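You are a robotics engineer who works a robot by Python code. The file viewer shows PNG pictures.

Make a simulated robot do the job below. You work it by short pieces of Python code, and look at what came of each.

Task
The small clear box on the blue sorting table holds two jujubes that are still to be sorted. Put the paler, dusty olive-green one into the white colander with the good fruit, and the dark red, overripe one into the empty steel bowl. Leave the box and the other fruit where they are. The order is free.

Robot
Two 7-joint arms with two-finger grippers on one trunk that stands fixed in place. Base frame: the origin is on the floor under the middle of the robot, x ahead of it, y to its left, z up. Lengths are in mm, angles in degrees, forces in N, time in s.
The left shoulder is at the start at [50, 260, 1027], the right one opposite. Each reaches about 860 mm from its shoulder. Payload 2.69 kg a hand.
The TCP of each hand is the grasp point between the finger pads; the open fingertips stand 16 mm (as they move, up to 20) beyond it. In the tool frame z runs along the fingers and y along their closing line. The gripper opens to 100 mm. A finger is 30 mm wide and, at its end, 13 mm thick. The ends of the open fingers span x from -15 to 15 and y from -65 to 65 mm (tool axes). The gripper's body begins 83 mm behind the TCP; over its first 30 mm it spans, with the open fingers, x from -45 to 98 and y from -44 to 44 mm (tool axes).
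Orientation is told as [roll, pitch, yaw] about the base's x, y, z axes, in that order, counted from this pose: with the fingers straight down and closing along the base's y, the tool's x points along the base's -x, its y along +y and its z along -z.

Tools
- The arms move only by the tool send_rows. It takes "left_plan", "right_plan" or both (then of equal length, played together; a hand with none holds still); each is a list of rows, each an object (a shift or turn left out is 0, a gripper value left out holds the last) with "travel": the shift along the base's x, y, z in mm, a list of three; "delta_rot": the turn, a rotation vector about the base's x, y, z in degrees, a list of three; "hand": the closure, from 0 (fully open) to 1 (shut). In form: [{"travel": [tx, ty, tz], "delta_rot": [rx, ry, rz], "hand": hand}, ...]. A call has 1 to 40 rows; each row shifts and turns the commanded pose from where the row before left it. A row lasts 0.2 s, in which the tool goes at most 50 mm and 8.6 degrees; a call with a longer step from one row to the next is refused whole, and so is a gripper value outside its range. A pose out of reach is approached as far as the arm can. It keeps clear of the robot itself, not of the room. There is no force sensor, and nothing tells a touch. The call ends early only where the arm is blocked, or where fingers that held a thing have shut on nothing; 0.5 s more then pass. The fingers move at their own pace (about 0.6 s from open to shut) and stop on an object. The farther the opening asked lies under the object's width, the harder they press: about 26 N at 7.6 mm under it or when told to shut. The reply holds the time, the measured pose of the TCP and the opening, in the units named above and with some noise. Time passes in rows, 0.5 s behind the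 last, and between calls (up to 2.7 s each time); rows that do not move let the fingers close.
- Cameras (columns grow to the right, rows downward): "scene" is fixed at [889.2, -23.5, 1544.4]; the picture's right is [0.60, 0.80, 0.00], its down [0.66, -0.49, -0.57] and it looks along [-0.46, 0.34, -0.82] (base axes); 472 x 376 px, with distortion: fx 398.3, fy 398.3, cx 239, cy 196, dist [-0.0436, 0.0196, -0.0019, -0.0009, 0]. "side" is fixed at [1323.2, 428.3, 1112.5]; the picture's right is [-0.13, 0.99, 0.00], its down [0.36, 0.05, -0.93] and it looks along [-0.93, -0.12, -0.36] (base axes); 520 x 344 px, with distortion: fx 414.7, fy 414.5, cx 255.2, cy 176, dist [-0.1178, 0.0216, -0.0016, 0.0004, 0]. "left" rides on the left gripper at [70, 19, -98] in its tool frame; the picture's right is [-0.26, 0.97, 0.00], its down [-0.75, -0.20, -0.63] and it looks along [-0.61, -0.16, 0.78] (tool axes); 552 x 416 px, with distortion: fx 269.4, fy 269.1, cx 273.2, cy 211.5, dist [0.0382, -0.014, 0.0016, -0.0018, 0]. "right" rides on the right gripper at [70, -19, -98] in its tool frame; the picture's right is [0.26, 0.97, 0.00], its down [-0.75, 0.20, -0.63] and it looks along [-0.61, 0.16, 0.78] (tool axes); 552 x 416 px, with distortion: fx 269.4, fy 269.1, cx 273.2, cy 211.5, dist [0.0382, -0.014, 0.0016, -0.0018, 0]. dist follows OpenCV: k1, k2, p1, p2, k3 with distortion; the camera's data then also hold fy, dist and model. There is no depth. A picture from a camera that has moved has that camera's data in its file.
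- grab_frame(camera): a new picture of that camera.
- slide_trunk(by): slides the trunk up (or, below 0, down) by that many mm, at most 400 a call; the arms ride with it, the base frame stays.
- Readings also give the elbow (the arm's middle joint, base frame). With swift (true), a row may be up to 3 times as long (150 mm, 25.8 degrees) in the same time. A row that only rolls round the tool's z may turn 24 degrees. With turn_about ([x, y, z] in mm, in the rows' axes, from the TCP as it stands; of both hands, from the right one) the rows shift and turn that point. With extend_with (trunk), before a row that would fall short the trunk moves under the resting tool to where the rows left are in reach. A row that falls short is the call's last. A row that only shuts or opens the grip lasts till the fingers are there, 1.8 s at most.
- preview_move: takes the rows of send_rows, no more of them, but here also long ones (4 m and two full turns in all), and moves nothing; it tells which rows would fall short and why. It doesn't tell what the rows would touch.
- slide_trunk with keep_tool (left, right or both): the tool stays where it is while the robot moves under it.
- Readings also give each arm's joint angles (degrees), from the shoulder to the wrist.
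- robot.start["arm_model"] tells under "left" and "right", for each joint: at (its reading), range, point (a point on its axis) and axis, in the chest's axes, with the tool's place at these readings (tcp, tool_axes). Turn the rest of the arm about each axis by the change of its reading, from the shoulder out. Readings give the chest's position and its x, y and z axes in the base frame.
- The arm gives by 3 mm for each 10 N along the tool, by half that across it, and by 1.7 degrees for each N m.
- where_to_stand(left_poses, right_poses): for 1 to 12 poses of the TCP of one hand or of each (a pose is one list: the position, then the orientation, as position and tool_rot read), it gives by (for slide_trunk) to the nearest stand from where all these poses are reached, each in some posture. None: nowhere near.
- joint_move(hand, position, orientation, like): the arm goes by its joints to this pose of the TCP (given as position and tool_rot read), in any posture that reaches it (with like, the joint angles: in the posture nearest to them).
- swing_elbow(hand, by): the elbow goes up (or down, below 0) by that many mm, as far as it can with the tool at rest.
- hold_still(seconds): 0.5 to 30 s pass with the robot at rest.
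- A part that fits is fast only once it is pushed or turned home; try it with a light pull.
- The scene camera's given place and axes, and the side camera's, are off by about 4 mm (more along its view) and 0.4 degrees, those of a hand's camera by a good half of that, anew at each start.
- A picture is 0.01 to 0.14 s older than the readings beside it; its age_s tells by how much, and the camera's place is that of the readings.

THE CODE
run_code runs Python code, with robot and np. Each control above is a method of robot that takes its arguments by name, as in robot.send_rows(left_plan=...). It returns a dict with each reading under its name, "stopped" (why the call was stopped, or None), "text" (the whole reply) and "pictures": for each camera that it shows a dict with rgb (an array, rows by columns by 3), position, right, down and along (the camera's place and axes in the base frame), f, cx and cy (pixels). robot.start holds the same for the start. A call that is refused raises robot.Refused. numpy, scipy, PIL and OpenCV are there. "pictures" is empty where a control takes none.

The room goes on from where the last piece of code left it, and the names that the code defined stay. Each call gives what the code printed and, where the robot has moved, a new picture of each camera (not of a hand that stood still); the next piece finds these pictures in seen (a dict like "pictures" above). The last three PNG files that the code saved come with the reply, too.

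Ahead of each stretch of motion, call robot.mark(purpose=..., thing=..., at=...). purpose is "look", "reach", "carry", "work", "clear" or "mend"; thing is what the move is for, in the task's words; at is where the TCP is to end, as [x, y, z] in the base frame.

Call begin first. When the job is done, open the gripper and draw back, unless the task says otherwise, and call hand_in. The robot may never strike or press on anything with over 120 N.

Request:
begin()

```text
The code runs in /workdir/runs/start0.
clock: 0.0
left_position: [342.5, 513.9, 1010.1]
left_tool_rot: [-0.1, 0.0, 0.1]
left_opening: 100.0
left_joint angles: [16.7, 104.0, 5.4, 104.4, 109.4, -107.7, 16.0]
left_elbow: [48.1, 577.7, 1111.9]
right_position: [443.6, 18.4, 1006.5]
right_tool_rot: [0.0, -0.1, 0.0]
right_opening: 100.0
right_joint angles: [97.9, 4.3, -67.4, 82.1, -84.9, 113.9, -99.6]
right_elbow: [377.9, -267.2, 1079.5]
trunk travel left (down, up): [-85.0, 238.0]
chest position: [1.4, 1.0, 1027.9]
chest axes: [[1.0, 0.0002, 0.0], [-0.0002, 1.0, 0.0], [0.0, 0.0, 1.0]]
at 0 s; pictures: scene, right, left, side
```

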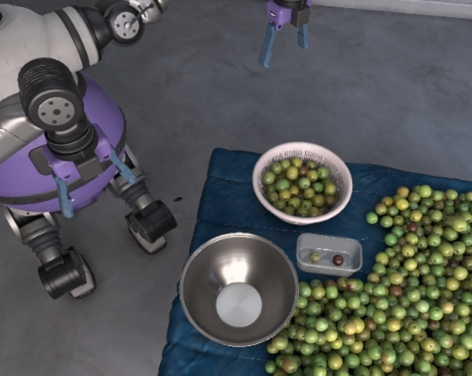

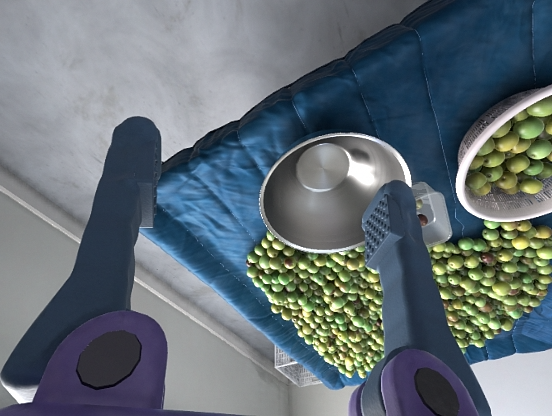

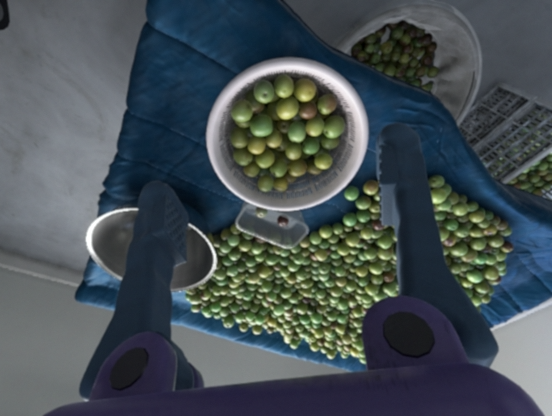

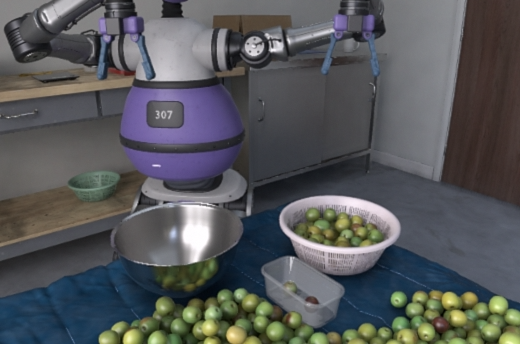

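```python
import cv2, os, json
from PIL import Image
st=robot.start
print(st.keys())
P=st['pictures']
for k,v in P.items():
    print(k,{a:b for a,b in v.items() if a!='rgb'})
print(st['arm_model'])
def crop(p,box,s,name):
    im=Image.fromarray(np.asarray(p['rgb']).astype(np.uint8)).crop(box)
    im=im.resize((im.width*s,im.height*s),Image.BICUBIC); im.save(name)
crop(P['scene'],(280,215,380,295),10,'a.png')
crop(P['side'],(250,245,360,335),10,'b.png')
crop(P['left'],(220,185,330,265),10,'c.png')
```

```text
dict_keys(['stopped', 'text', 'clock', 'left_position', 'left_tool_rot', 'left_opening', 'left_joint angles', 'left_elbow', 'right_position', 'right_tool_rot', 'right_opening', 'right_joint angles', 'right_elbow', 'trunk travel left (down, up)', 'chest position', 'chest axes', 'pictures', 'arm_model'])
scene {'position': array([ 889.2,  -23.5, 1544.4]), 'right': array([0.5979, 0.8016, 0.    ]), 'down': array([ 0.6571, -0.4901, -0.5727]), 'along': array([-0.4591,  0.3424, -0.8198]), 'f': 398.3, 'cx': 239.0, 'cy': 196.0, 'fy': 398.3, 'dist': array([-0.0436,  0.0196, -0.0019, -0.0009,  0.    ]), 'model': 'radial', 'age_s': 0.041}
right {'position': array([ 3.7450e+02, -8.0000e-01,  1.1054e+03]), 'right': array([-0.2585,  0.966 , -0.0014]), 'down': array([0.7509, 0.2019, 0.6288]), 'along': array([ 0.6077,  0.1616, -0.7776]), 'f': 269.4, 'cx': 273.2, 'cy': 211.5, 'fy': 269.1, 'dist': array([ 0.0382, -0.014 ,  0.0016, -0.0018,  0.    ]), 'model': 'radial', 'age_s': 0.03}
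left {'position': array([ 270.6,  535.3, 1108.4]), 'right': array([ 0.2564,  0.9665, -0.    ]), 'down': array([ 0.7511, -0.1993,  0.6293]), 'along': array([ 0.6082, -0.1614, -0.7772]), 'f': 269.4, 'cx': 273.2, 'cy': 211.5, 'fy': 269.1, 'dist': array([ 0.0382, -0.014 ,  0.0016, -0.0018,  0.    ]), 'model': 'radial', 'age_s': 0.035}
side {'position': array([1323.2,  428.3, 1112.5]), 'right': array([-0.1269,  0.9919,  0.    ]), 'down': array([ 0.357 ,  0.0457, -0.933 ]), 'along': array([-0.9254, -0.1184, -0.3599]), 'f': 414.7, 'cx': 255.2, 'cy': 176.0, 'fy': 414.5, 'dist': array([-0.1178,  0.0216, -0.0016,  0.0004,  0.    ]), 'model': 'radial', 'age_s': 0.029}
{'left': {'at': [16.69, 104.0, 5.37, 104.4, 109.44, -107.66, 16.04], 'range': [[-66.0, 170.0], [-23.0, 147.0], [-147.0, 147.0], [2.0, 144.0], [-164.0, 164.0], [-115.0, 115.0], [-172.0, 172.0]], 'point': [[50.0, 191.4, 0.0], [50.0, 260.0, 0.0], [43.1, 356.1, 22.9], [45.6, 579.7, 83.9], [142.7, 571.5, 121.4], [341.9, 514.2, 187.4], [341.9, 514.2, 132.4]], 'axis': [[0.0, -1.0, 0.0], [0.9579, 0.0, 0.2871], [0.0695, -0.9703, -0.2318], [0.367, 0.2409, -0.8985], [-0.9157, 0.2632, -0.3035], [-0.2762, -0.9611, 0.0], [-0.0001, 0.0, 1.0]], 'slides': [False, False, False, False, False, False, False], 'tcp': [342.0, 514.2, -17.6], 'tool_axes': [[-1.0, -0.0001, -0.0001], [-0.0001, 1.0, 0.0], [0.0001, 0.0, -1.0]]}, 'right': {'at': [97.92, 4.34, -67.41, 82.05, -84.86, 113.92, -99.65], 'range': [[-66.0, 170.0], [-23.0, 147.0], [-147.0, 147.0], [2.0, 144.0], [-164.0, 164.0], [-115.0, 115.0], [-172.0, 172.0]], 'point': [[50.0, -191.4, 0.0], [50.0, -260.0, 0.0], [147.8, -267.5, 13.6], [376.2, -266.6, 53.1], [411.4, -178.3, 96.3], [444.6, 17.8, 184.5], [444.6, 17.8, 129.5]], 'axis': [[0.0, -1.0, 0.0], [0.1378, 0.0, -0.9905], [0.9876, -0.0757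, 0.1374], [-0.156, -0.383, 0.9105], [0.1527, 0.9013, 0.4053], [-0.9859, 0.1671, -0.0001], [0.0001, -0.0001, -1.0]], 'slides': [False, False, False, False, False, False, False], 'tcp': [444.7, 17.8, -20.5], 'tool_axes': [[-1.0, -0.0005, -0.0001], [-0.0005, 1.0, -0.0001], [0.0001, -0.0001, -1.0]]}}
at 0 s; pictures: a.png, b.png, c.png
```

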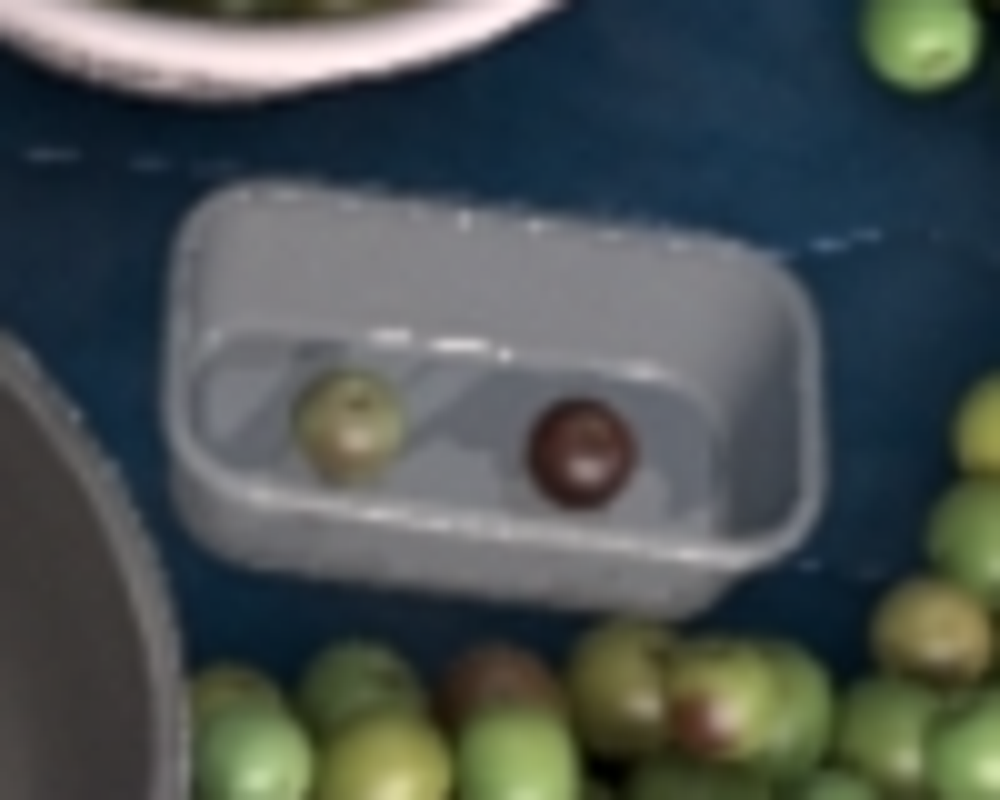

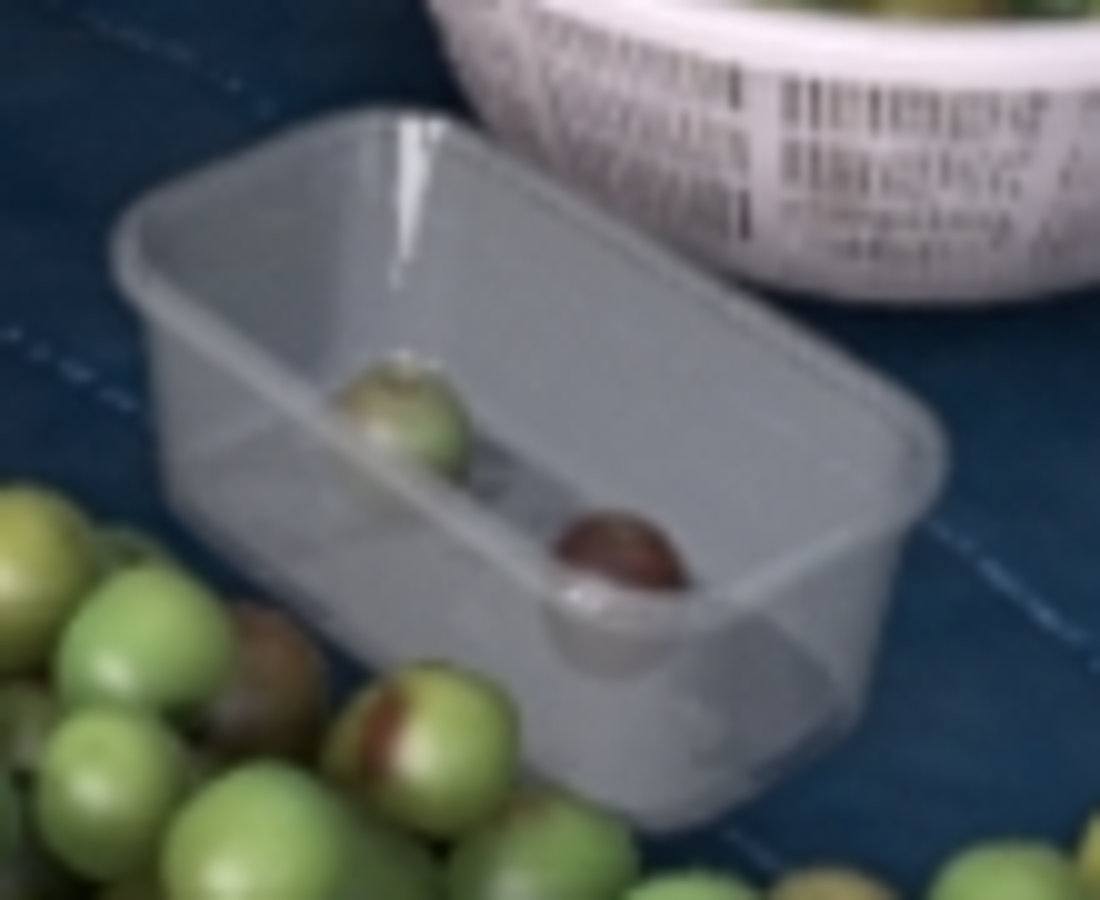

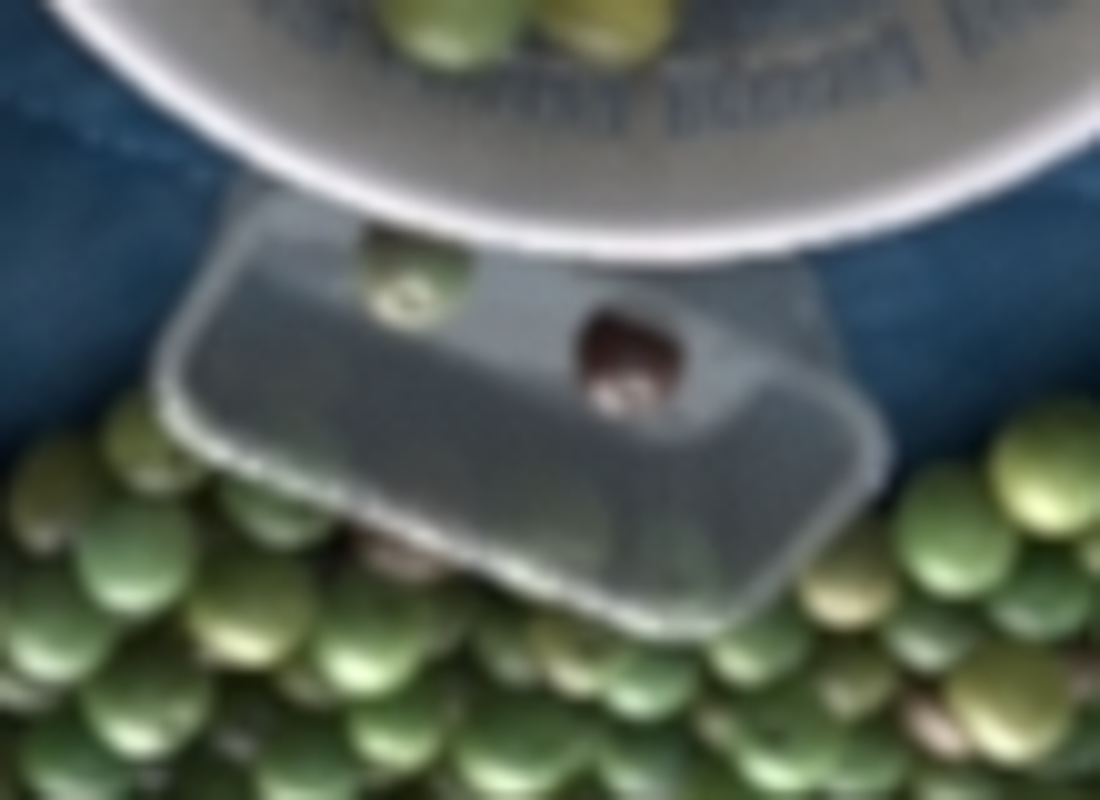

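```python
def K(p): return np.array([[p['f'],0,p['cx']],[0,p.get('fy',p['f']),p['cy']],[0,0,1.]])
def Rm(p): return np.array([p['right'],p['down'],p['along']])
def ray(p,uv):
    x=cv2.undistortPoints(np.array([[uv]],float),K(p),np.array(p['dist'],float))[0,0]
    d=Rm(p).T@np.array([x[0],x[1],1]); return np.array(p['position'],float),d/np.linalg.norm(d)
def proj(p,X):
    X=np.atleast_2d(np.array(X,float)); c=(X-p['position'])@Rm(p).T
    return cv2.projectPoints(c,np.zeros(3),np.zeros(3),K(p),np.array(p['dist'],float))[0][:,0]
def tri(obs):
    A=np.zeros((3,3));b=np.zeros(3);rs=[]
    for p,uv in obs:
        o,d=ray(p,uv);M=np.eye(3)-np.outer(d,d);A+=M;b+=M@o;rs.append((o,M))
    X=np.linalg.solve(A,b);return X,[round(float(np.linalg.norm(M@(X-o))),1) for o,M in rs]
def onz(p,uv,z):
    o,d=ray(p,uv);return o+d*(z-o[2])/d[2]
def cp(box,s,xy): return (box[0]+xy[0]/s-0.5,box[1]+xy[1]/s-0.5)
A=(280,215);B=(250,245);C=(220,185)
g=tri([(P['scene'],cp(A,10,(350,425))),(P['side'],cp(B,10,(402,432))),(P['left'],cp(C,10,(415,272)))])
r=tri([(P['scene'],cp(A,10,(582,453))),(P['side'],cp(B,10,(617,590))),(P['left'],cp(C,10,(630,362)))])
print(g,r)
crop(P['scene'],(170,130,380,360),5,'a.png')
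crop(P['side'],(100,180,420,344),4,'b.png')
crop(P['right'],(240,70,552,280),4,'c.png')
```

```text
(array([643.66399413, 406.95577619, 618.00497299]), [4.4, 3.9, 3.2]) (array([685.23386417, 449.38190034, 616.27268262]), [4.3, 4.2, 3.4])
at 0 s; pictures: a.png, b.png, c.png
```

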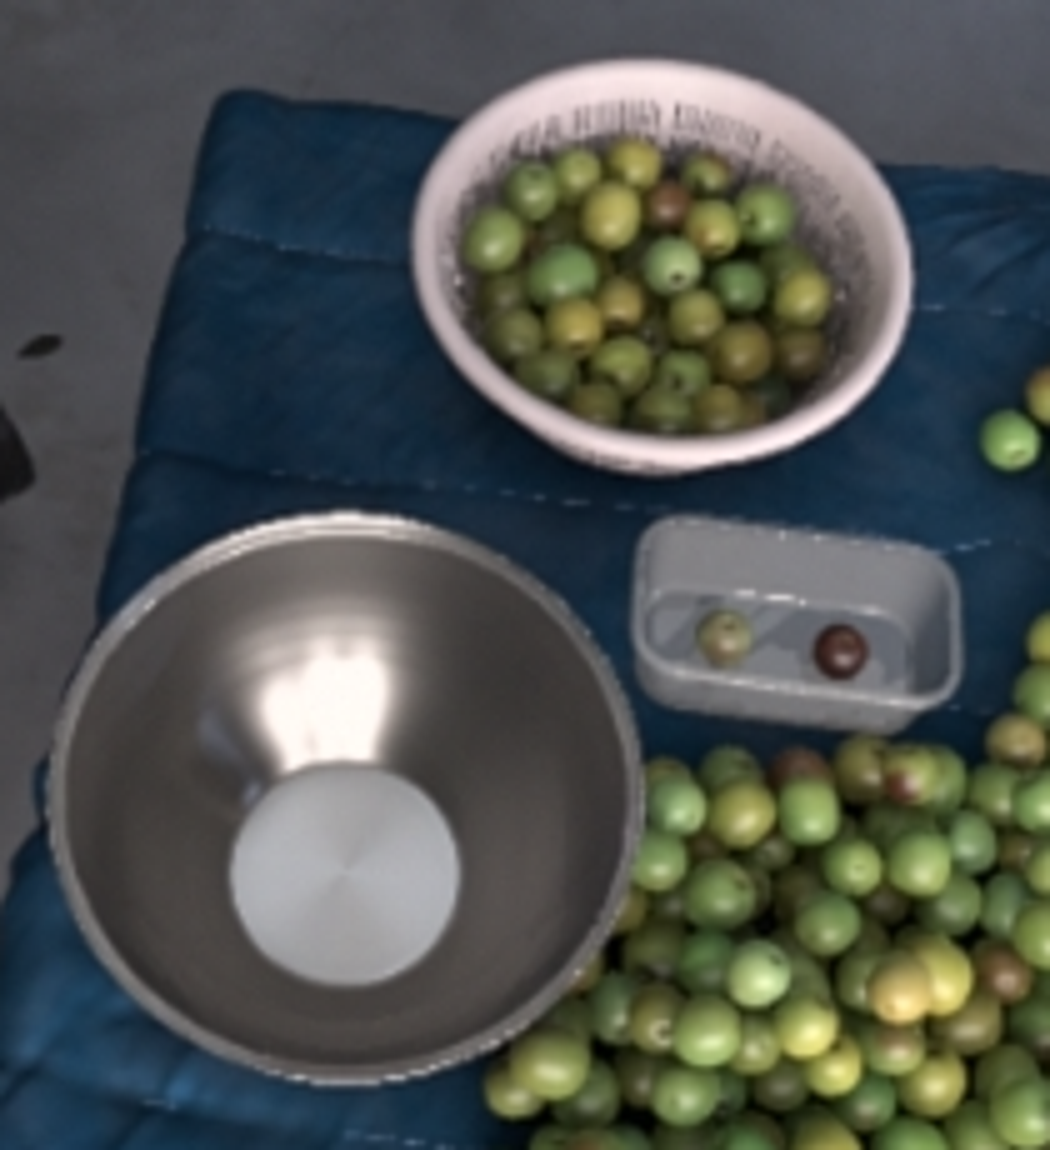

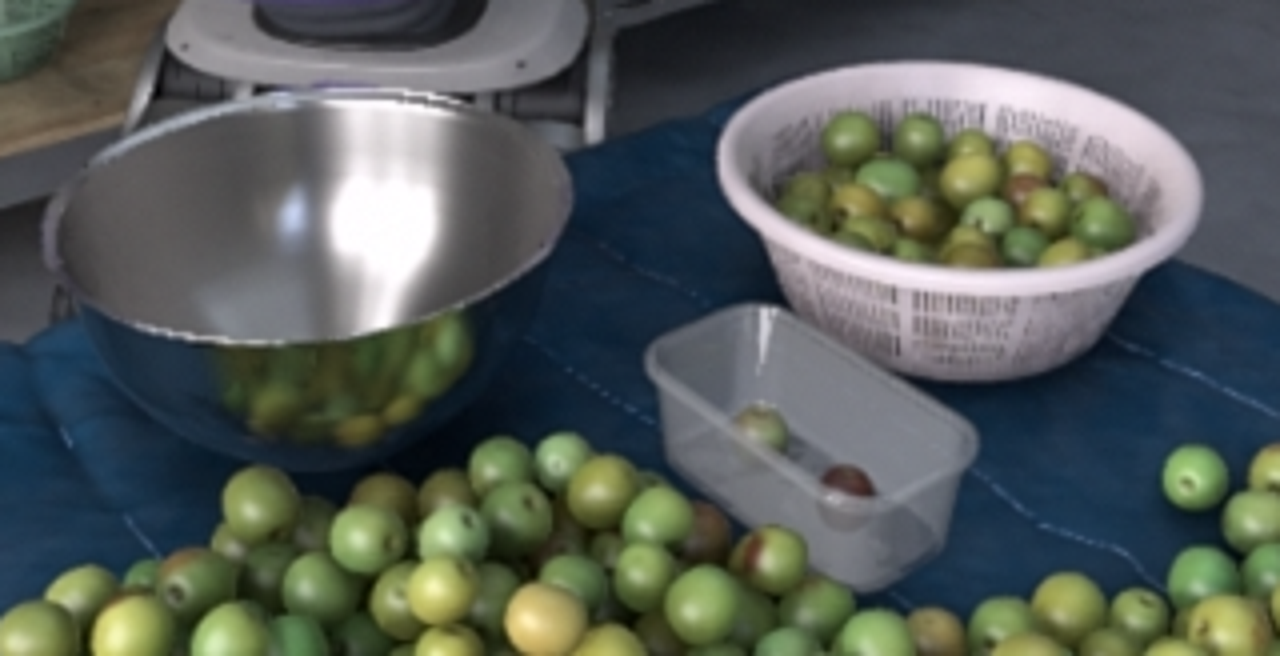

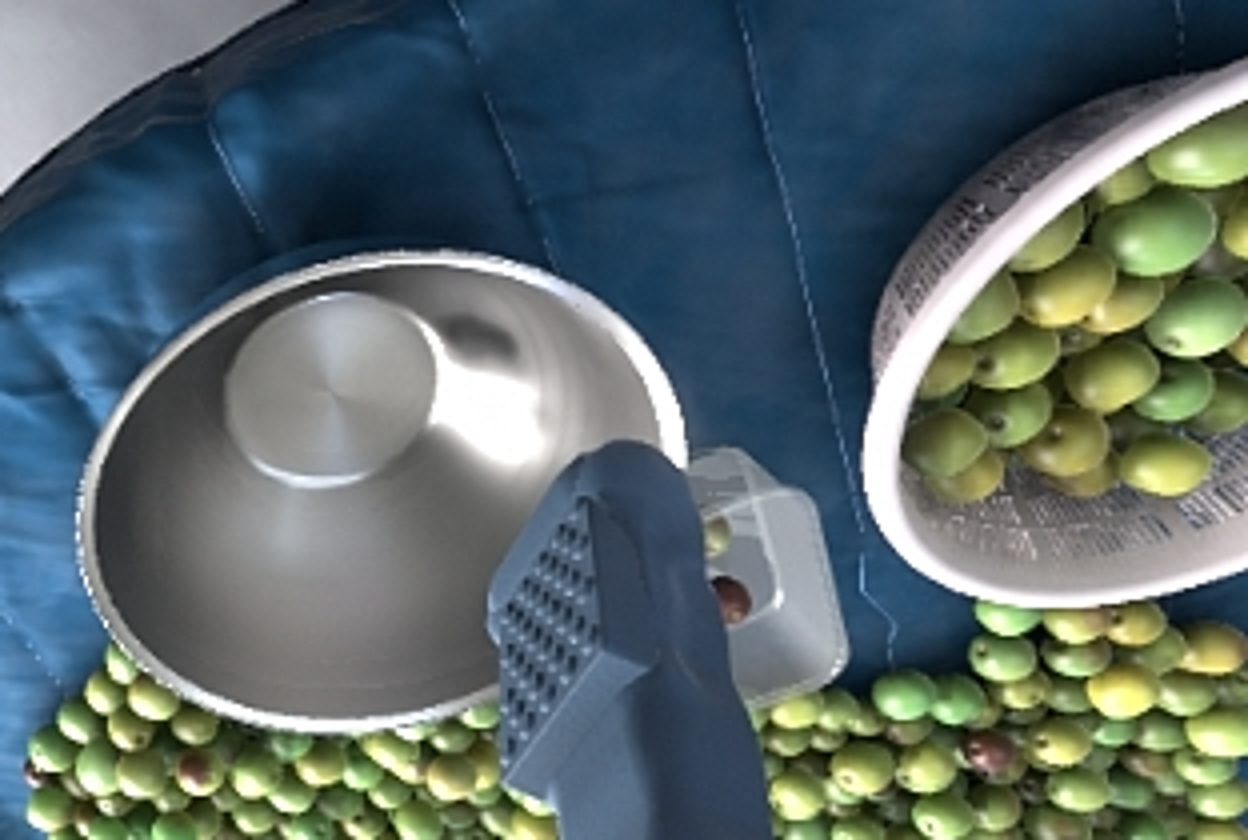

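```python
from scipy.optimize import least_squares
from scipy.spatial.transform import Rotation as Rot
from scipy.spatial import cKDTree
A2=(170,130);B2=(100,180);C2=(240,70)
def circ(q,n=1500):
    t=np.linspace(0,2*np.pi,n);return np.c_[q[0]+q[3]*np.cos(t),q[1]+q[3]*np.sin(t),np.full(n,q[2])]
def rr_sd(P2,q):
    c,s=np.cos(np.radians(q[3])),np.sin(np.radians(q[3]))
    d=P2-q[:2];u=d@np.array([c,s]);v=d@np.array([-s,c])
    a=np.abs(u)-(q[4]/2-q[6]);b=np.abs(v)-(q[5]/2-q[6])
    return np.hypot(np.maximum(a,0),np.maximum(b,0))+np.minimum(np.maximum(a,b),0)-q[6]
def fitc(obs,q0):
    def f(q):
        return [np.linalg.norm(onz(p,uv,q[2])[:2]-q[:2])-q[3] for p,uv in obs]
    s=least_squares(f,q0);return s.x.round(1),s.fun.round(1)
bowl=[(P['scene'],cp(A2,5,x)) for x in [(350,512),(50,790),(350,1086),(643,790),(140,595),(560,595),(135,995),(560,1000)]]+\
 [(P['side'],cp(B2,4,x)) for x in [(44,235),(350,88),(574,195),(270,346),(450,313),(170,117)]]+\
 [(P['right'],cp(C2,4,x)) for x in [(420,249),(78,520),(330,733),(687,435),(200,322),(600,303)]]
print('bowl',fitc(bowl,[650,200,720,140]))
col=[(P['scene'],cp(A2,5,x)) for x in [(640,58),(412,240),(913,280),(680,460),(500,97),(830,140)]]+\
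 [(P['side'],cp(B2,4,x)) for x in [(717,160),(920,61),(1203,195),(990,290)]]+\
 [(P['left'],x) for x in [(206.5,135),(287,57),(368.5,135),(287,211)]]
print('col',fitc(col,[480,480,700,140]))
box=[(P['scene'],cp(A,10,x)) for x in [(260,180),(500,205),(720,235),(800,280),(828,400),(815,520),(740,568),(500,540),(280,512),(185,470),(162,380),(175,240)]]+\
 [(P['side'],cp(B,10,x)) for x in [(110,255),(150,190),(250,145),(390,103),(470,125),(700,265),(900,390),(948,460),(920,520),(800,580),(630,638),(540,600),(330,450),(150,320)]]+\
 [(P['left'],cp(C,10,x)) for x in [(153,385),(200,280),(200,465),(400,550),(660,643),(740,620),(820,545),(893,450),(850,385)]]
def f(q): return rr_sd(np.array([onz(p,uv,q[2])[:2] for p,uv in box]),q)
s=least_squares(f,[665,430,670,45,170,100,20]);print('box',s.x.round(1),s.fun.round(1))
print('bowl bottom',tri([(P['scene'],cp(A2,5,(345,873))),(P['right'],cp(C2,4,(331,395)))]))
print('lone fruit',tri([(P['scene'],cp(A2,5,(1010,440))),(P['side'],cp(B2,4,(1195,478))),(P['left'],(352,193))]))
for a,b in [((494,240),(850,138)),((532,190),(918,141)),((562,274),(888,180)),((611,215),(970,178)),((672,265),(987,220)),((765,213),(1102,223)),((712,228),(1045,211)),((634,163),(1027,163)),((575,324),(857,205)),((741,286),(1025,247))]:
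    print(tri([(P['scene'],cp(A2,5,a)),(P['side'],cp(B2,4,b))]))
for X in (g[0],r[0]):
    print([ (k,round(((X-P[k]['position'])@P[k]['along'])/P[k]['f'],2)) for k in P])
```

```text
bowl (array([623. , 180.2, 720.1, 130.8]), array([ 5.8,  3.2, -2.1, -5.9,  5.5,  1.1, -0.8, -4.9, -3.9, -1.1,  2.2,
        2.5,  3. , -1.9, -3.3,  5.5,  5.1, -3.7, -0.4, -6. ]))
col (array([469.6, 506. , 685.3, 136. ]), array([ 6.4,  2.7, -3.9, -4.6,  5.3, -8.2, -3.7,  0.4,  3.5,  6.6, -3. ,
       -5.6, -1.4,  5.5]))
box [665.  428.2 654.   44.1 164.6  95.8  27.4] [ 2.1  2.4  2.4 -1.3 -3.8 -6.5 -6.  -4.4 -3.5  1.2  3.7  4.3 -3.3 -2.8
 -1.9 -0.5 -2.1 -0.9 -0.4  1.8  4.5  3.2  4.5 -0.1  0.2  1.2 -1.  -2.
  5.5  5.8  3.5 -0.2 -0.8 -0.9 -3.7]
bowl bottom (array([621.55481275, 172.81546493, 611.78492479]), [2.2, 2.2])
lone fruit (array([649.15925855, 617.7821408 , 611.78679468]), [4.8, 3.9, 3.2])
(array([390.1634033 , 451.28285481, 655.71400411]), [0.4, 0.4])
(array([370.91537298, 495.26239655, 647.39480312]), [1.4, 1.4])
(array([425.22957064, 473.67563299, 645.27747267]), [0.8, 0.8])
(array([408.34027495, 524.83887536, 641.54682076]), [0.1, 0.1])
(array([454.33112738, 531.68322967, 637.88807214]), [0.4, 0.4])
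(array([461.26475991, 596.74232204, 643.58490605]), [0.5, 0.5])
(array([450.96122108, 564.8235386 , 643.78100311]), [0.8, 0.8])
(array([387.65160367, 560.84184582, 643.09030248]), [0.3, 0.3])
(array([456.2755966 , 456.07910106, 644.72325377]), [0.4, 0.4])
(array([490.74364723, 550.19013212, 641.97868105]), [0.1, 0.1])
[('scene', np.float64(2.56)), ('right', np.float64(2.26)), ('left', np.float64(2.33)), ('side', np.float64(1.95))]
[('scene', np.float64(2.55)), ('right', np.float64(2.38)), ('left', np.float64(2.41)), ('side', np.float64(1.85))]
at 0 s; pictures: none, as the robot has not moved
```

```python
def avg(cam,n=6):
    fr=[robot.grab_frame(camera=cam)['pictures'][cam] for i in range(n)]
    p=dict(fr[0]);p['rgb']=np.mean([np.asarray(x['rgb'],float) for x in fr],0)
    p['position']=np.mean([x['position'] for x in fr],0)
    R=np.mean([Rm(x) for x in fr],0);u,_,vt=np.linalg.svd(R);R=u@vt
    p['right'],p['down'],p['along']=R
    print(cam,np.std([x['position'] for x in fr],0),p['position'])
    return p
Q={c:avg(c,4) for c in ['scene','side','left','right']}
crop(Q['side'],(310,0,400,90),10,'a.png')
crop(Q['side'],(80,0,170,90),10,'b.png')
crop(Q['left'],(0,0,552,416),2,'c.png')
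```

```text
scene [0. 0. 0.] [ 889.2  -23.5 1544.4]
side [0. 0. 0.] [1323.2  428.3 1112.5]
left [0. 0. 0.] [ 270.6  535.3 1108.4]
right [0. 0. 0.] [ 3.7450e+02 -8.0000e-01  1.1054e+03]
at 0 s; pictures: a.png, b.png, c.png
```

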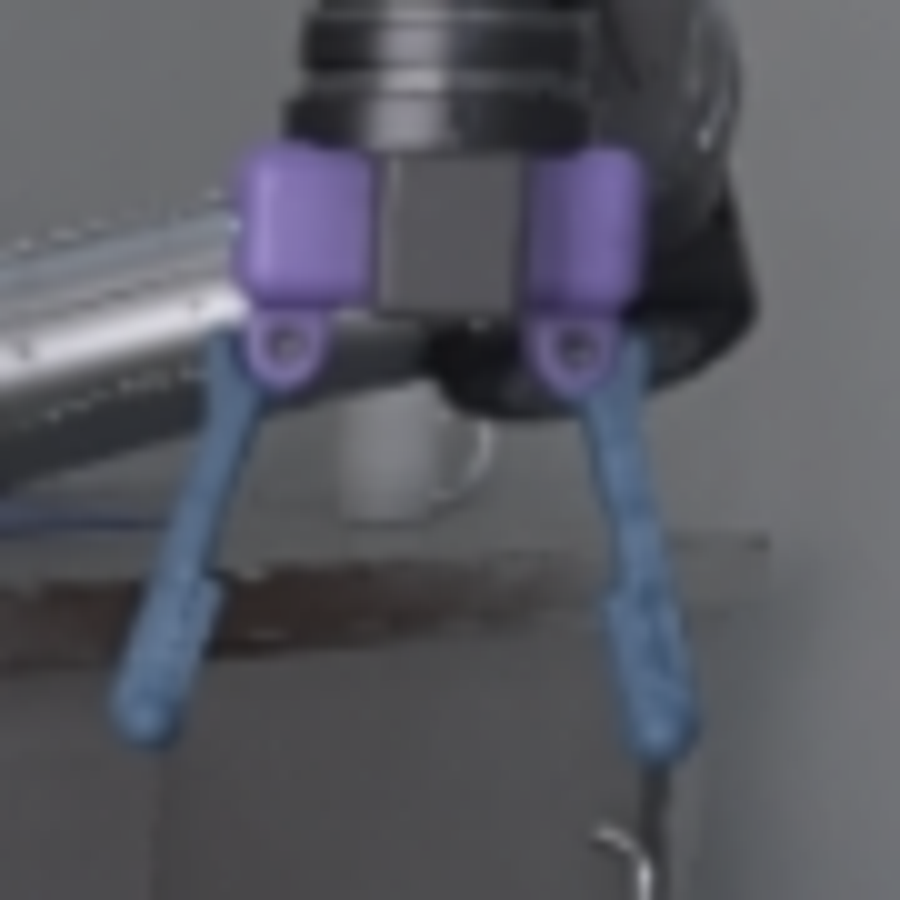

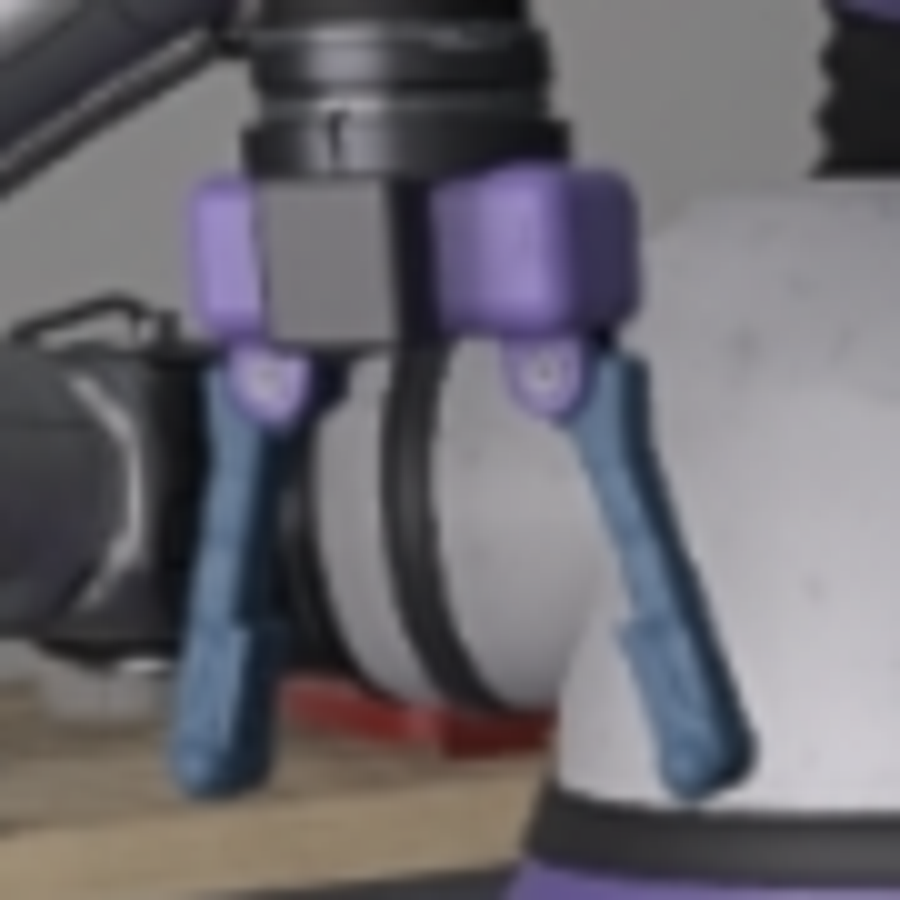

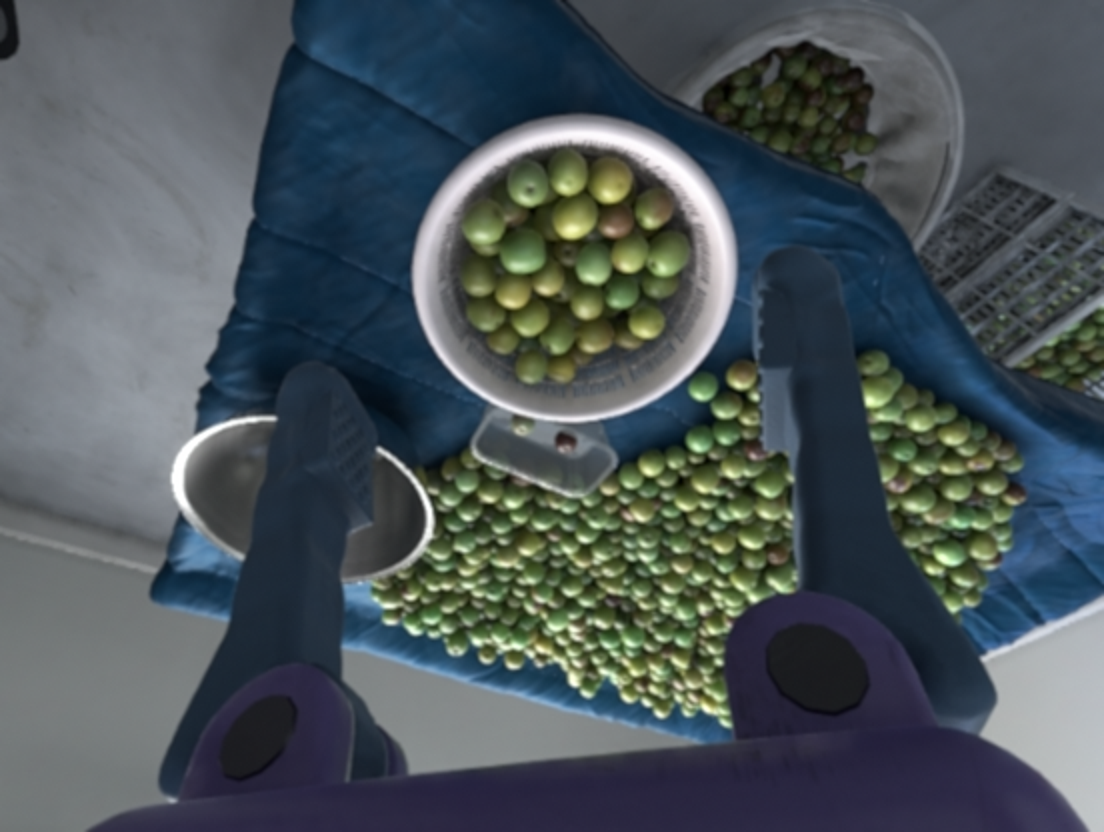

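```python
Z=(0,0)
pts={
'g':dict(scene=cp(A,10,(350,425)),side=cp(B,10,(402,432)),left=cp(C,10,(415,272))),
'r':dict(scene=cp(A,10,(582,453)),side=cp(B,10,(617,590)),left=cp(C,10,(630,362)),right=cp(C2,4,(727,601))),
'lone':dict(scene=cp(A2,5,(1010,440)),side=cp(B2,4,(1195,478)),left=cp(Z,2,(703,386))),
'c1':dict(scene=cp(A2,5,(494,240)),side=cp(B2,4,(850,138)),left=cp(Z,2,(483,222))),
'c2':dict(scene=cp(A2,5,(532,190)),side=cp(B2,4,(918,141)),left=cp(Z,2,(527,183))),
'c3':dict(scene=cp(A2,5,(562,274)),side=cp(B2,4,(888,184)),left=cp(Z,2,(522,249)),right=cp(C2,4,(1155,231))),
'c4':dict(scene=cp(A2,5,(611,215)),side=cp(B2,4,(970,178)),left=cp(Z,2,(574,216))),
'c5':dict(scene=cp(A2,5,(672,265)),side=cp(B2,4,(987,222)),left=cp(Z,2,(593,263)),right=cp(C2,4,(1198,317))),
'c6':dict(scene=cp(A2,5,(765,213)),side=cp(B2,4,(1102,223)),left=cp(Z,2,(668,252))),
'c7':dict(scene=cp(A2,5,(712,228)),side=cp(B2,4,(1045,211)),left=cp(Z,2,(629,253))),
'c8':dict(scene=cp(A2,5,(634,163)),side=cp(B2,4,(1027,165)),left=cp(Z,2,(610,180))),
'c9':dict(scene=cp(A2,5,(575,324)),side=cp(B2,4,(857,207)),left=cp(Z,2,(513,291)),right=cp(C2,4,(1066,287))),
'c10':dict(scene=cp(A2,5,(741,286)),side=cp(B2,4,(1025,249)),left=cp(Z,2,(622,290)),right=cp(C2,4,(1172,388))),
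'c11':dict(scene=cp(A2,5,(697,316)),left=cp(Z,2,(587,301)),right=cp(C2,4,(1112,375))),
'c12':dict(scene=cp(A2,5,(622,364)),left=cp(Z,2,(530,319)),right=cp(C2,4,(1014,354))),
'c13':dict(scene=cp(A2,5,(618,302)),side=cp(B2,4,(917,219)),left=cp(Z,2,(546,278)),right=cp(C2,4,(1118,299))),
'c14':dict(scene=cp(A2,5,(744,351)),left=cp(Z,2,(595,336)),right=cp(C2,4,(1066,441))),
'bb':dict(scene=cp(A2,5,(345,873)),right=cp(C2,4,(331,395))),
}
cams=['scene','side','left','right']
def adj(p,d):
    q=dict(p);R=Rot.from_rotvec(np.radians(d[3:])).as_matrix()
    q['position']=p['position']+d[:3]
    for k in('right','down','along'):q[k]=R@p[k]
    return q
X0=np.array([tri([(P[c],uv) for c,uv in o.items()])[0] for o in pts.values()])
Lp=np.array(st['left_position']);Rp=np.array(st['right_position'])
known=[('side',Lp+[0,-57.5,-9],cp((310,0),10,(145,715))),('side',Lp+[0,57.5,-9],cp((310,0),10,(663,728))),
       ('side',Rp+[0,-57.5,-9],cp((80,0),10,(220,762))),('side',Rp+[0,57.5,-9],cp((80,0),10,(708,760)))]
def res(x):
    D=x[:24].reshape(4,6);X=x[24:].reshape(-1,3);cc={c:adj(P[c],D[i]) for i,c in enumerate(cams)};o=[]
    for i,c in enumerate(cams):
        k=1 if i<2 else 0.65
        o+=list(D[i,:3]/(3*k))+list(D[i,3:]/(0.3*k))
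    for Xi,ob in zip(X,pts.values()):
        for c,uv in ob.items(): o+=list((proj(cc[c],Xi)[0]-uv)/0.4)
    for c,Xi,uv in known: o+=list((proj(cc[c],Xi)[0]-uv)/0.8)
    return np.array(o)
s=least_squares(res,np.r_[np.zeros(24),X0.ravel()],loss='soft_l1')
D=s.x[:24].reshape(4,6);print(D.round(2),np.sqrt(np.mean(s.fun**2)),s.fun[-8:].round(1))
XX=dict(zip(pts,s.x[24:].reshape(-1,3)))
for k,v in XX.items():print(k,v.round(1))
PA={c:adj(P[c],D[i]) for i,c in enumerate(cams)}
def sw(obs): return [(PA[[c for c in cams if P[c] is p][0]],uv) for p,uv in obs]
print('bowl',fitc(sw(bowl),[650,200,720,140]));print('col',fitc(sw(col),[480,480,700,140]))
bx=sw(box)
def f(q): return rr_sd(np.array([onz(p,uv,q[2])[:2] for p,uv in bx]),q)
sb=least_squares(f,[665,430,670,45,170,100,20]);print('box',sb.x.round(1),sb.fun.round(1))
```

```text
[[ 1.03 -0.05 -0.02  0.03 -0.41  0.22]
 [-0.   -3.67  0.47 -0.07  0.12  0.16]
 [-0.19 -1.33  0.51 -0.02  0.02 -0.03]
 [-0.33  0.5   0.42  0.06  0.05  0.04]] 0.5938301589501229 [ 0.4 -0.4 -1.1 -0.3  0.2 -0.  -0.6  0.2]
g [646.4 403.8 619.4]
r [687.9 446.4 617.8]
lone [650.6 613.8 612.5]
c1 [401.1 444.7 663.2]
c2 [383.3 487.2 655.9]
c3 [436.  467.  650.8]
c4 [419.5 516.9 649.9]
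c5 [465.1 524.  645.8]
c6 [470.  588.8 651. ]
c7 [461.5 556.2 652.4]
c8 [399.4 551.6 650.9]
c9 [467.6 449.1 653.1]
c10 [497.7 543.9 645.9]
c11 [499.5 511.2 645.7]
c12 [501.1 455.  649.8]
c13 [467.2 481.4 647. ]
c14 [533.6 511.5 652.5]
bb [625.8 175.6 602.1]
bowl (array([625.5, 177.7, 723.4, 130.5]), array([ 1. , -0.9,  1. , -2.5, -0.7,  0.6, -1.1, -0.3, -1.7,  0.5, -0.7,
        1.7,  0.8,  1.3,  0.2,  1.4, -0.1,  0.6, -0.1, -1.1]))
col (array([472.6, 501.5, 688.1, 135.1]), array([ 1.9, -0. , -0.4, -1.1,  0. , -8.3, -1.1,  4.9,  1.4,  4.8, -3.7,
       -0.4,  1.4,  0.6]))
box [666.7 424.6 656.1  44.6 164.1  94.9  28. ] [-1.1  0.2  0.1  0.6  0.7 -1.4 -2.4 -1.9 -1.1 -0.3 -0.6 -0.4 -0.9  1.1
  1.8  3.  -0.4 -0.7 -0.8 -0.4  1.7  0.2  3.4  0.5  0.9  1.5 -2.3 -1.1
  1.2  1.9  0.2 -2.4 -1.7  0.7  0.2]
at 0 s; pictures: none, as the robot has not moved
```

```python
R0=np.diag([-1.,1,-1])
def ori(yaw,lean=0,ldir=44.6):
    # fingers tipped by lean toward base direction ldir
    ax=np.array([np.sin(np.radians(ldir)),-np.cos(np.radians(ldir)),0])
    return Rot.from_rotvec(np.radians(lean)*ax)*Rot.from_euler('z',yaw,degrees=True)
def rpy(R): return list(R.as_euler('xyz',degrees=True))
print(ori(-45.4,10).as_matrix()@R0)
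G=np.array([646.4,403.8,624]);Rr=np.array([687.9,446.4,624])
for nm,p,o in [('g0',G,ori(-45.4)),('g3',G,ori(-45.4,3)),('r0',Rr,ori(-45.4)),('r5',Rr,ori(-45.4,5)),('r8',Rr,ori(-45.4,8)),('r12',Rr,ori(-45.4,12)),('r8b',Rr,ori(-45.4,8,15)),('r10b',Rr,ori(-45.4,10,0)),('r12b',Rr,ori(-45.4,12,-15)),('r15b',Rr,ori(-45.4,15,-30)),('bowl',[625,177,628],ori(-45.4)),('col',[470,500,675],ori(-45.4))]:
    w=robot.where_to_stand(left_poses=[list(map(float,p))+rpy(o)])
    W=np.array(p)-205*(o.as_matrix()@R0)[:,2]
    print(nm,w['text'].replace('\n',' | '),np.linalg.norm(W-[51.4,261,943]).round(1))
```

```text
[[-7.02153053e-01  7.01208770e-01  1.23642025e-01]
 [ 7.12026046e-01  6.91485770e-01  1.21927598e-01]
 [-1.38777878e-17  1.73648178e-01 -9.84807753e-01]]
g0 by: None 622.4
g3 by: None 613.5
r0 by: None 672.7
r5 by: None 657.4
r8 by: None 648.4
r12 by: None 636.9
r8b by: None 644.9
r10b by: None 639.7
r12b by: None 638.0
r15b by: None 639.0
bowl by: 0.0 590.1
col by: 0.0 486.1
at 0 s; pictures: scene, side
```

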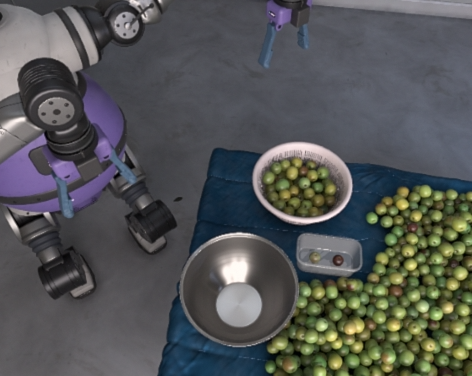

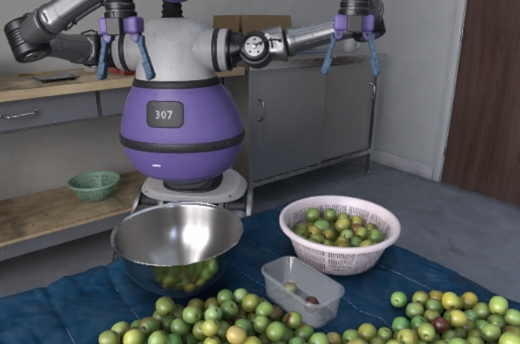

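```python
Lp=np.array(st['left_position']);LR=Rot.from_euler('xyz',st['left_tool_rot'],degrees=True)
def prev(seq,p0=None,Ra=None):
    p=Lp if p0 is None else p0;R=LR if Ra is None else Ra;rows=[]
    for q,o in seq:
        rows.append(dict(travel=[float(v) for v in np.array(q)-p],delta_rot=[float(v) for v in (o*R.inv()).as_rotvec(degrees=True)]));p=np.array(q,float);R=o
    return robot.preview_move(left_plan=rows)
for nm,p,o in [('g0',G,ori(-45.4)),('g8',G,ori(-45.4,8,15)),('g15',G,ori(-45.4,15,15)),('r12',Rr,ori(-45.4,12,15)),('r20',Rr,ori(-45.4,20,15)),('r30',Rr,ori(-45.4,30,15))]:
    z=(o.as_matrix()@R0)[:,2]
    w=prev([(p-100*z,o),(p,o)])
    W=np.array(p)-205*z
    print(nm,w['text'].replace('\n',' | '),np.linalg.norm(W-[51.4,261,1028]).round(1),np.linalg.norm(W-[51.4,261,943]).round(1), robot.where_to_stand(left_poses=[list(map(float,p))+rpy(o)])['text'])
```

```text
g0 left hand would fall short: row 1, 2 (row 1: joint 1, 2 at its end (1 is at the shoulder); short by 67.0 mm and 7.0 degrees; another posture of the arm reaches the last pose; with extend_with the robot looks for a place from which the rows are in reach) 643.4 622.4 by: None
g8 left hand would fall short: row 1, 2 (row 1: joint 1, 2 at its end (1 is at the shoulder); short by 35.0 mm and 4.0 degrees; another posture of the arm reaches the last pose; with extend_with the robot looks for a place from which the rows are in reach) 617.0 594.8 by: 0.0
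g15 left hand would fall short: row 1, 2 (row 1: joint 1, 2 at its end (1 is at the shoulder); short by 11.0 mm and 1.0 degrees; another posture of the arm reaches the last pose; with extend_with the robot looks for a place from which the rows are in reach) 595.6 571.8 by: 0.0
r12 left hand would fall short: row 1, 2 (row 1: joint 1, 2 at its end (1 is at the shoulder); short by 55.0 mm and 5.0 degrees; the last pose is in reach with the trunk moved by -50.0 mm; with extend_with the robot looks for a place from which the rows are in reach) 652.9 631.6 by: None
r20 left hand would fall short: row 1, 2 (row 1: joint 1, 2 at its end (1 is at the shoulder); short by 28.0 mm and 3.0 degrees; another posture of the arm reaches the last pose; with extend_with the robot looks for a place from which the rows are in reach) 629.4 606.2 by: None
r30 left hand would fall short: row 1, 2 (row 1: joint 1, 2 at its end (1 is at the shoulder); short by 7.0 mm and 1.0 degrees; another posture of the arm reaches the last pose; with extend_with the robot looks for a place from which the rows are in reach) 604.5 578.1 by: 0.0
at 0 s; pictures: scene, side
```

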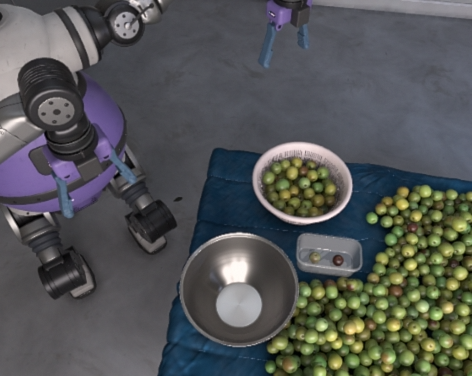

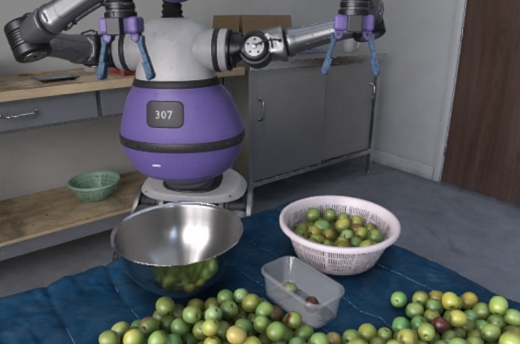

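```python
M=st['arm_model']['left'];chest=np.array(st['chest position'])
def fk(q,ch=chest,full=False):
    R=np.eye(3);t=np.zeros(3);ps=[]
    for i in range(7):
        a=np.array(M['axis'][i]);a=a/np.linalg.norm(a);p=np.array(M['point'][i])
        ps.append(R@p+t+ch)
        Ri=Rot.from_rotvec(a*np.radians(q[i]-M['at'][i])).as_matrix();ti=p-Ri@p
        t=R@ti+t;R=R@Ri
    out=(R@np.array(M['tcp'])+t+ch,R@np.array(M['tool_axes']).T)
    return out+(ps,) if full else out
lo,hi=np.array(M['range']).T
def ik(p,o,q0,ch=chest,w=0.01):
    T=o.as_matrix()@R0
    def f(q):
        x,R=fk(q,ch);return np.r_[x-p,4*Rot.from_matrix(R@T.T).as_rotvec(degrees=True),w*(q-q0)]
    s=least_squares(f,np.clip(q0,lo+1,hi-1),bounds=(lo,hi));return s.x,np.linalg.norm(s.fun[:6])
q0=np.array(M['at'])
rng=np.random.default_rng(0)
for dz in (0,-80):
  ch=chest+[0,0,dz]
  for nm,p,o in [('pre',G+[0,0,90],ori(-45.4,3)),('g',G,ori(-45.4,3))]:
    print(dz,nm)
    for seed in ([70,30,60,40,90,-100,30],[80,30,90,40,60,-100,30],[60,20,0,40,160,-100,30],[60,20,0,40,0,100,-120],[90,25,130,40,40,-80,30]):
        q,e=ik(p,o,np.array(seed,float),ch);print('  ',q.round(0),round(e,2),fk(q,ch,True)[2][3].round(0))
```

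```text
0 pre
   [ 58.  24. -25.  47.  32. -97. -45.] 0.0 [320. 387. 883.]
   [  56.   16.   -5.   47.   11. -100.  -53.] 0.0 [326. 350. 866.]
   [ 71.  34. -68.  47.  69. -85. -35.] 0.0 [321. 432. 942.]
   [ 105.   36. -141.   78.  -90.   47. -172.] 86.96 [ 319.  447. 1084.]
   [ 99.  -0. 145.  47.  40.  58. 107.] 0.01 [ 380.  271. 1061.]
0 g
   [ 56.  19. -22.  33.  27. -84. -50.] 0.0 [322. 361. 867.]
   [ 55.  12.   3.  33.   3. -86. -57.] 0.0 [326. 330. 858.]
   [ 66.  28. -72.  33.  71. -74. -41.] 0.0 [329. 398. 913.]
   [  95.   31. -145.   70.  -90.   37. -172.] 82.77 [ 339.  423. 1038.]
   [ 85.   3. 144.  33.  42.  56. 110.] 0.01 [377. 290. 981.]
-80 pre
   [  64.   26.  -27.   51.   35. -106.  -44.] 0.0 [330. 398. 833.]
   [  62.   18.   -8.   51.   15. -110.  -52.] 0.0 [337. 361. 816.]
   [ 77.  36. -66.  51.  69. -94. -34.] 0.0 [322. 442. 894.]
   [ 111.   41. -134.   82.  -90.   59. -172.] 94.54 [ 299.  465. 1029.]
   [108.  -2. 143.  51.  38.  63. 106.] 0.01 [ 371.  262. 1033.]
-80 g
   [ 58.  24. -25.  46.  32. -96. -46.] 0.0 [320. 385. 800.]
   [ 55.  15.  -4.  46.  11. -99. -54.] 0.0 [325. 348. 784.]
   [ 70.  34. -68.  46.  69. -84. -36.] 0.0 [321. 430. 859.]
   [ 104.   36. -142.   78.  -90.   46. -172.] 86.23 [ 322.  444. 1000.]
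   [ 97.  -0. 145.  46.  40.  58. 107.] 0.01 [381. 272. 973.]
at 0 s; pictures: none, as the robot has not moved
```

```python
ch=chest+[0,0,-85]
Og=ori(-45.4,0)
pre=np.array([644,403,770.])
qp,e=ik(pre,Og,np.array([80,38,-66,50,69,-98,-34.]),ch);print(qp.round(1),e)
for t in np.linspace(0,1,11):
    x,R,ps=fk(q0+(qp-q0)*t,ch,True);print(x.round(0),R[:,2].round(2),ps[3].round(0))
```

```text
[  83.    35.2  -64.8   47.9   71.3 -101.5  -35.9] 0.00035228913495734146
[343. 515. 925.] [ 0.  0. -1.] [  47.  581. 1027.]
[361. 541. 899.] [ 0.04 -0.1  -0.99] [ 54. 588. 988.]
[382. 558. 866.] [ 0.07 -0.18 -0.98] [ 69. 591. 951.]
[409. 562. 832.] [ 0.08 -0.24 -0.97] [ 93. 588. 919.]
[440. 556. 799.] [ 0.07 -0.29 -0.95] [123. 580. 894.]
[474. 540. 772.] [ 0.05 -0.31 -0.95] [158. 567. 876.]
[510. 516. 751.] [ 0.03 -0.31 -0.95] [195. 549. 867.]
[546. 487. 739.] [ 0.   -0.28 -0.96] [233. 526. 867.]
[581. 457. 738.] [-0.02 -0.22 -0.98] [270. 500. 876.]
[614. 429. 748.] [-0.02 -0.12 -0.99] [303. 470. 893.]
[644. 403. 770.] [ 0.  0. -1.] [330. 437. 917.]
at 0 s; pictures: none, as the robot has not moved
```

```python
pre=np.array([632,405,810.])
qp,e=ik(pre,Og,np.array([86,38,-66,50,72,-103,-34.]),ch);print(qp.round(1),e,min(fk(q0+(qp-q0)*t,ch)[0][2] for t in np.linspace(0,1,21)))
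robot.mark(purpose='reach',thing='olive-green jujube',at=[646,404,624])
o=robot.slide_trunk(by=-84);print(o['text'])
o=robot.joint_move(hand='left',position=[float(v) for v in pre],orientation=[float(v) for v in rpy(Og)],like=[float(v) for v in qp]);print(o['text'])
```

```text
[  86.6   37.5  -65.6   51.7   73.5 -105.5  -34. ] 9.461844272007158e-05 766.7492257195765
clock: 1.6
left_position: [342.1, 516.0, 925.7]
left_tool_rot: [-0.1, 0.0, 0.1]
left_opening: 100.0
left_joint angles: [16.5, 104.2, 5.5, 104.3, 109.6, -107.6, 16.0]
left_elbow: [43.3, 582.3, 1026.4]
right_position: [444.4, 18.1, 922.5]
right_tool_rot: [0.0, -0.1, 0.1]
right_opening: 100.0
right_joint angles: [98.0, 4.3, -67.4, 82.1, -84.8, 114.0, -99.6]
right_elbow: [375.1, -265.2, 997.6]
trunk travel left (down, up): [-1.0, 322.0]
chest position: [-0.5, 0.1, 941.9]
chest axes: [[1.0, 0.0, 0.0001], [0.0, 1.0, 0.0], [-0.0001, 0.0, 1.0]]
clock: 4.5
left_position: [632.1, 405.3, 810.2]
left_tool_rot: [-0.1, 0.1, -45.6]
left_opening: 100.0
left_joint angles: [85.4, 36.3, -61.9, 50.4, 70.3, -107.1, -35.1]
left_elbow: [326.2, 440.9, 929.2]
right_position: [444.9, 17.6, 923.2]
right_tool_rot: [0.0, -0.1, 0.0]
right_opening: 100.0
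right_joint angles: [98.0, 4.3, -67.4, 82.0, -84.8, 114.0, -99.6]
right_elbow: [375.1, -265.2, 997.6]
trunk travel left (down, up): [-1.0, 322.0]
chest position: [0.0, 1.4, 941.1]
chest axes: [[1.0, -0.0001, 0.0], [0.0001, 1.0, 0.0], [0.0, 0.0, 1.0]]
at 4 s; pictures: scene, right, left, side
```

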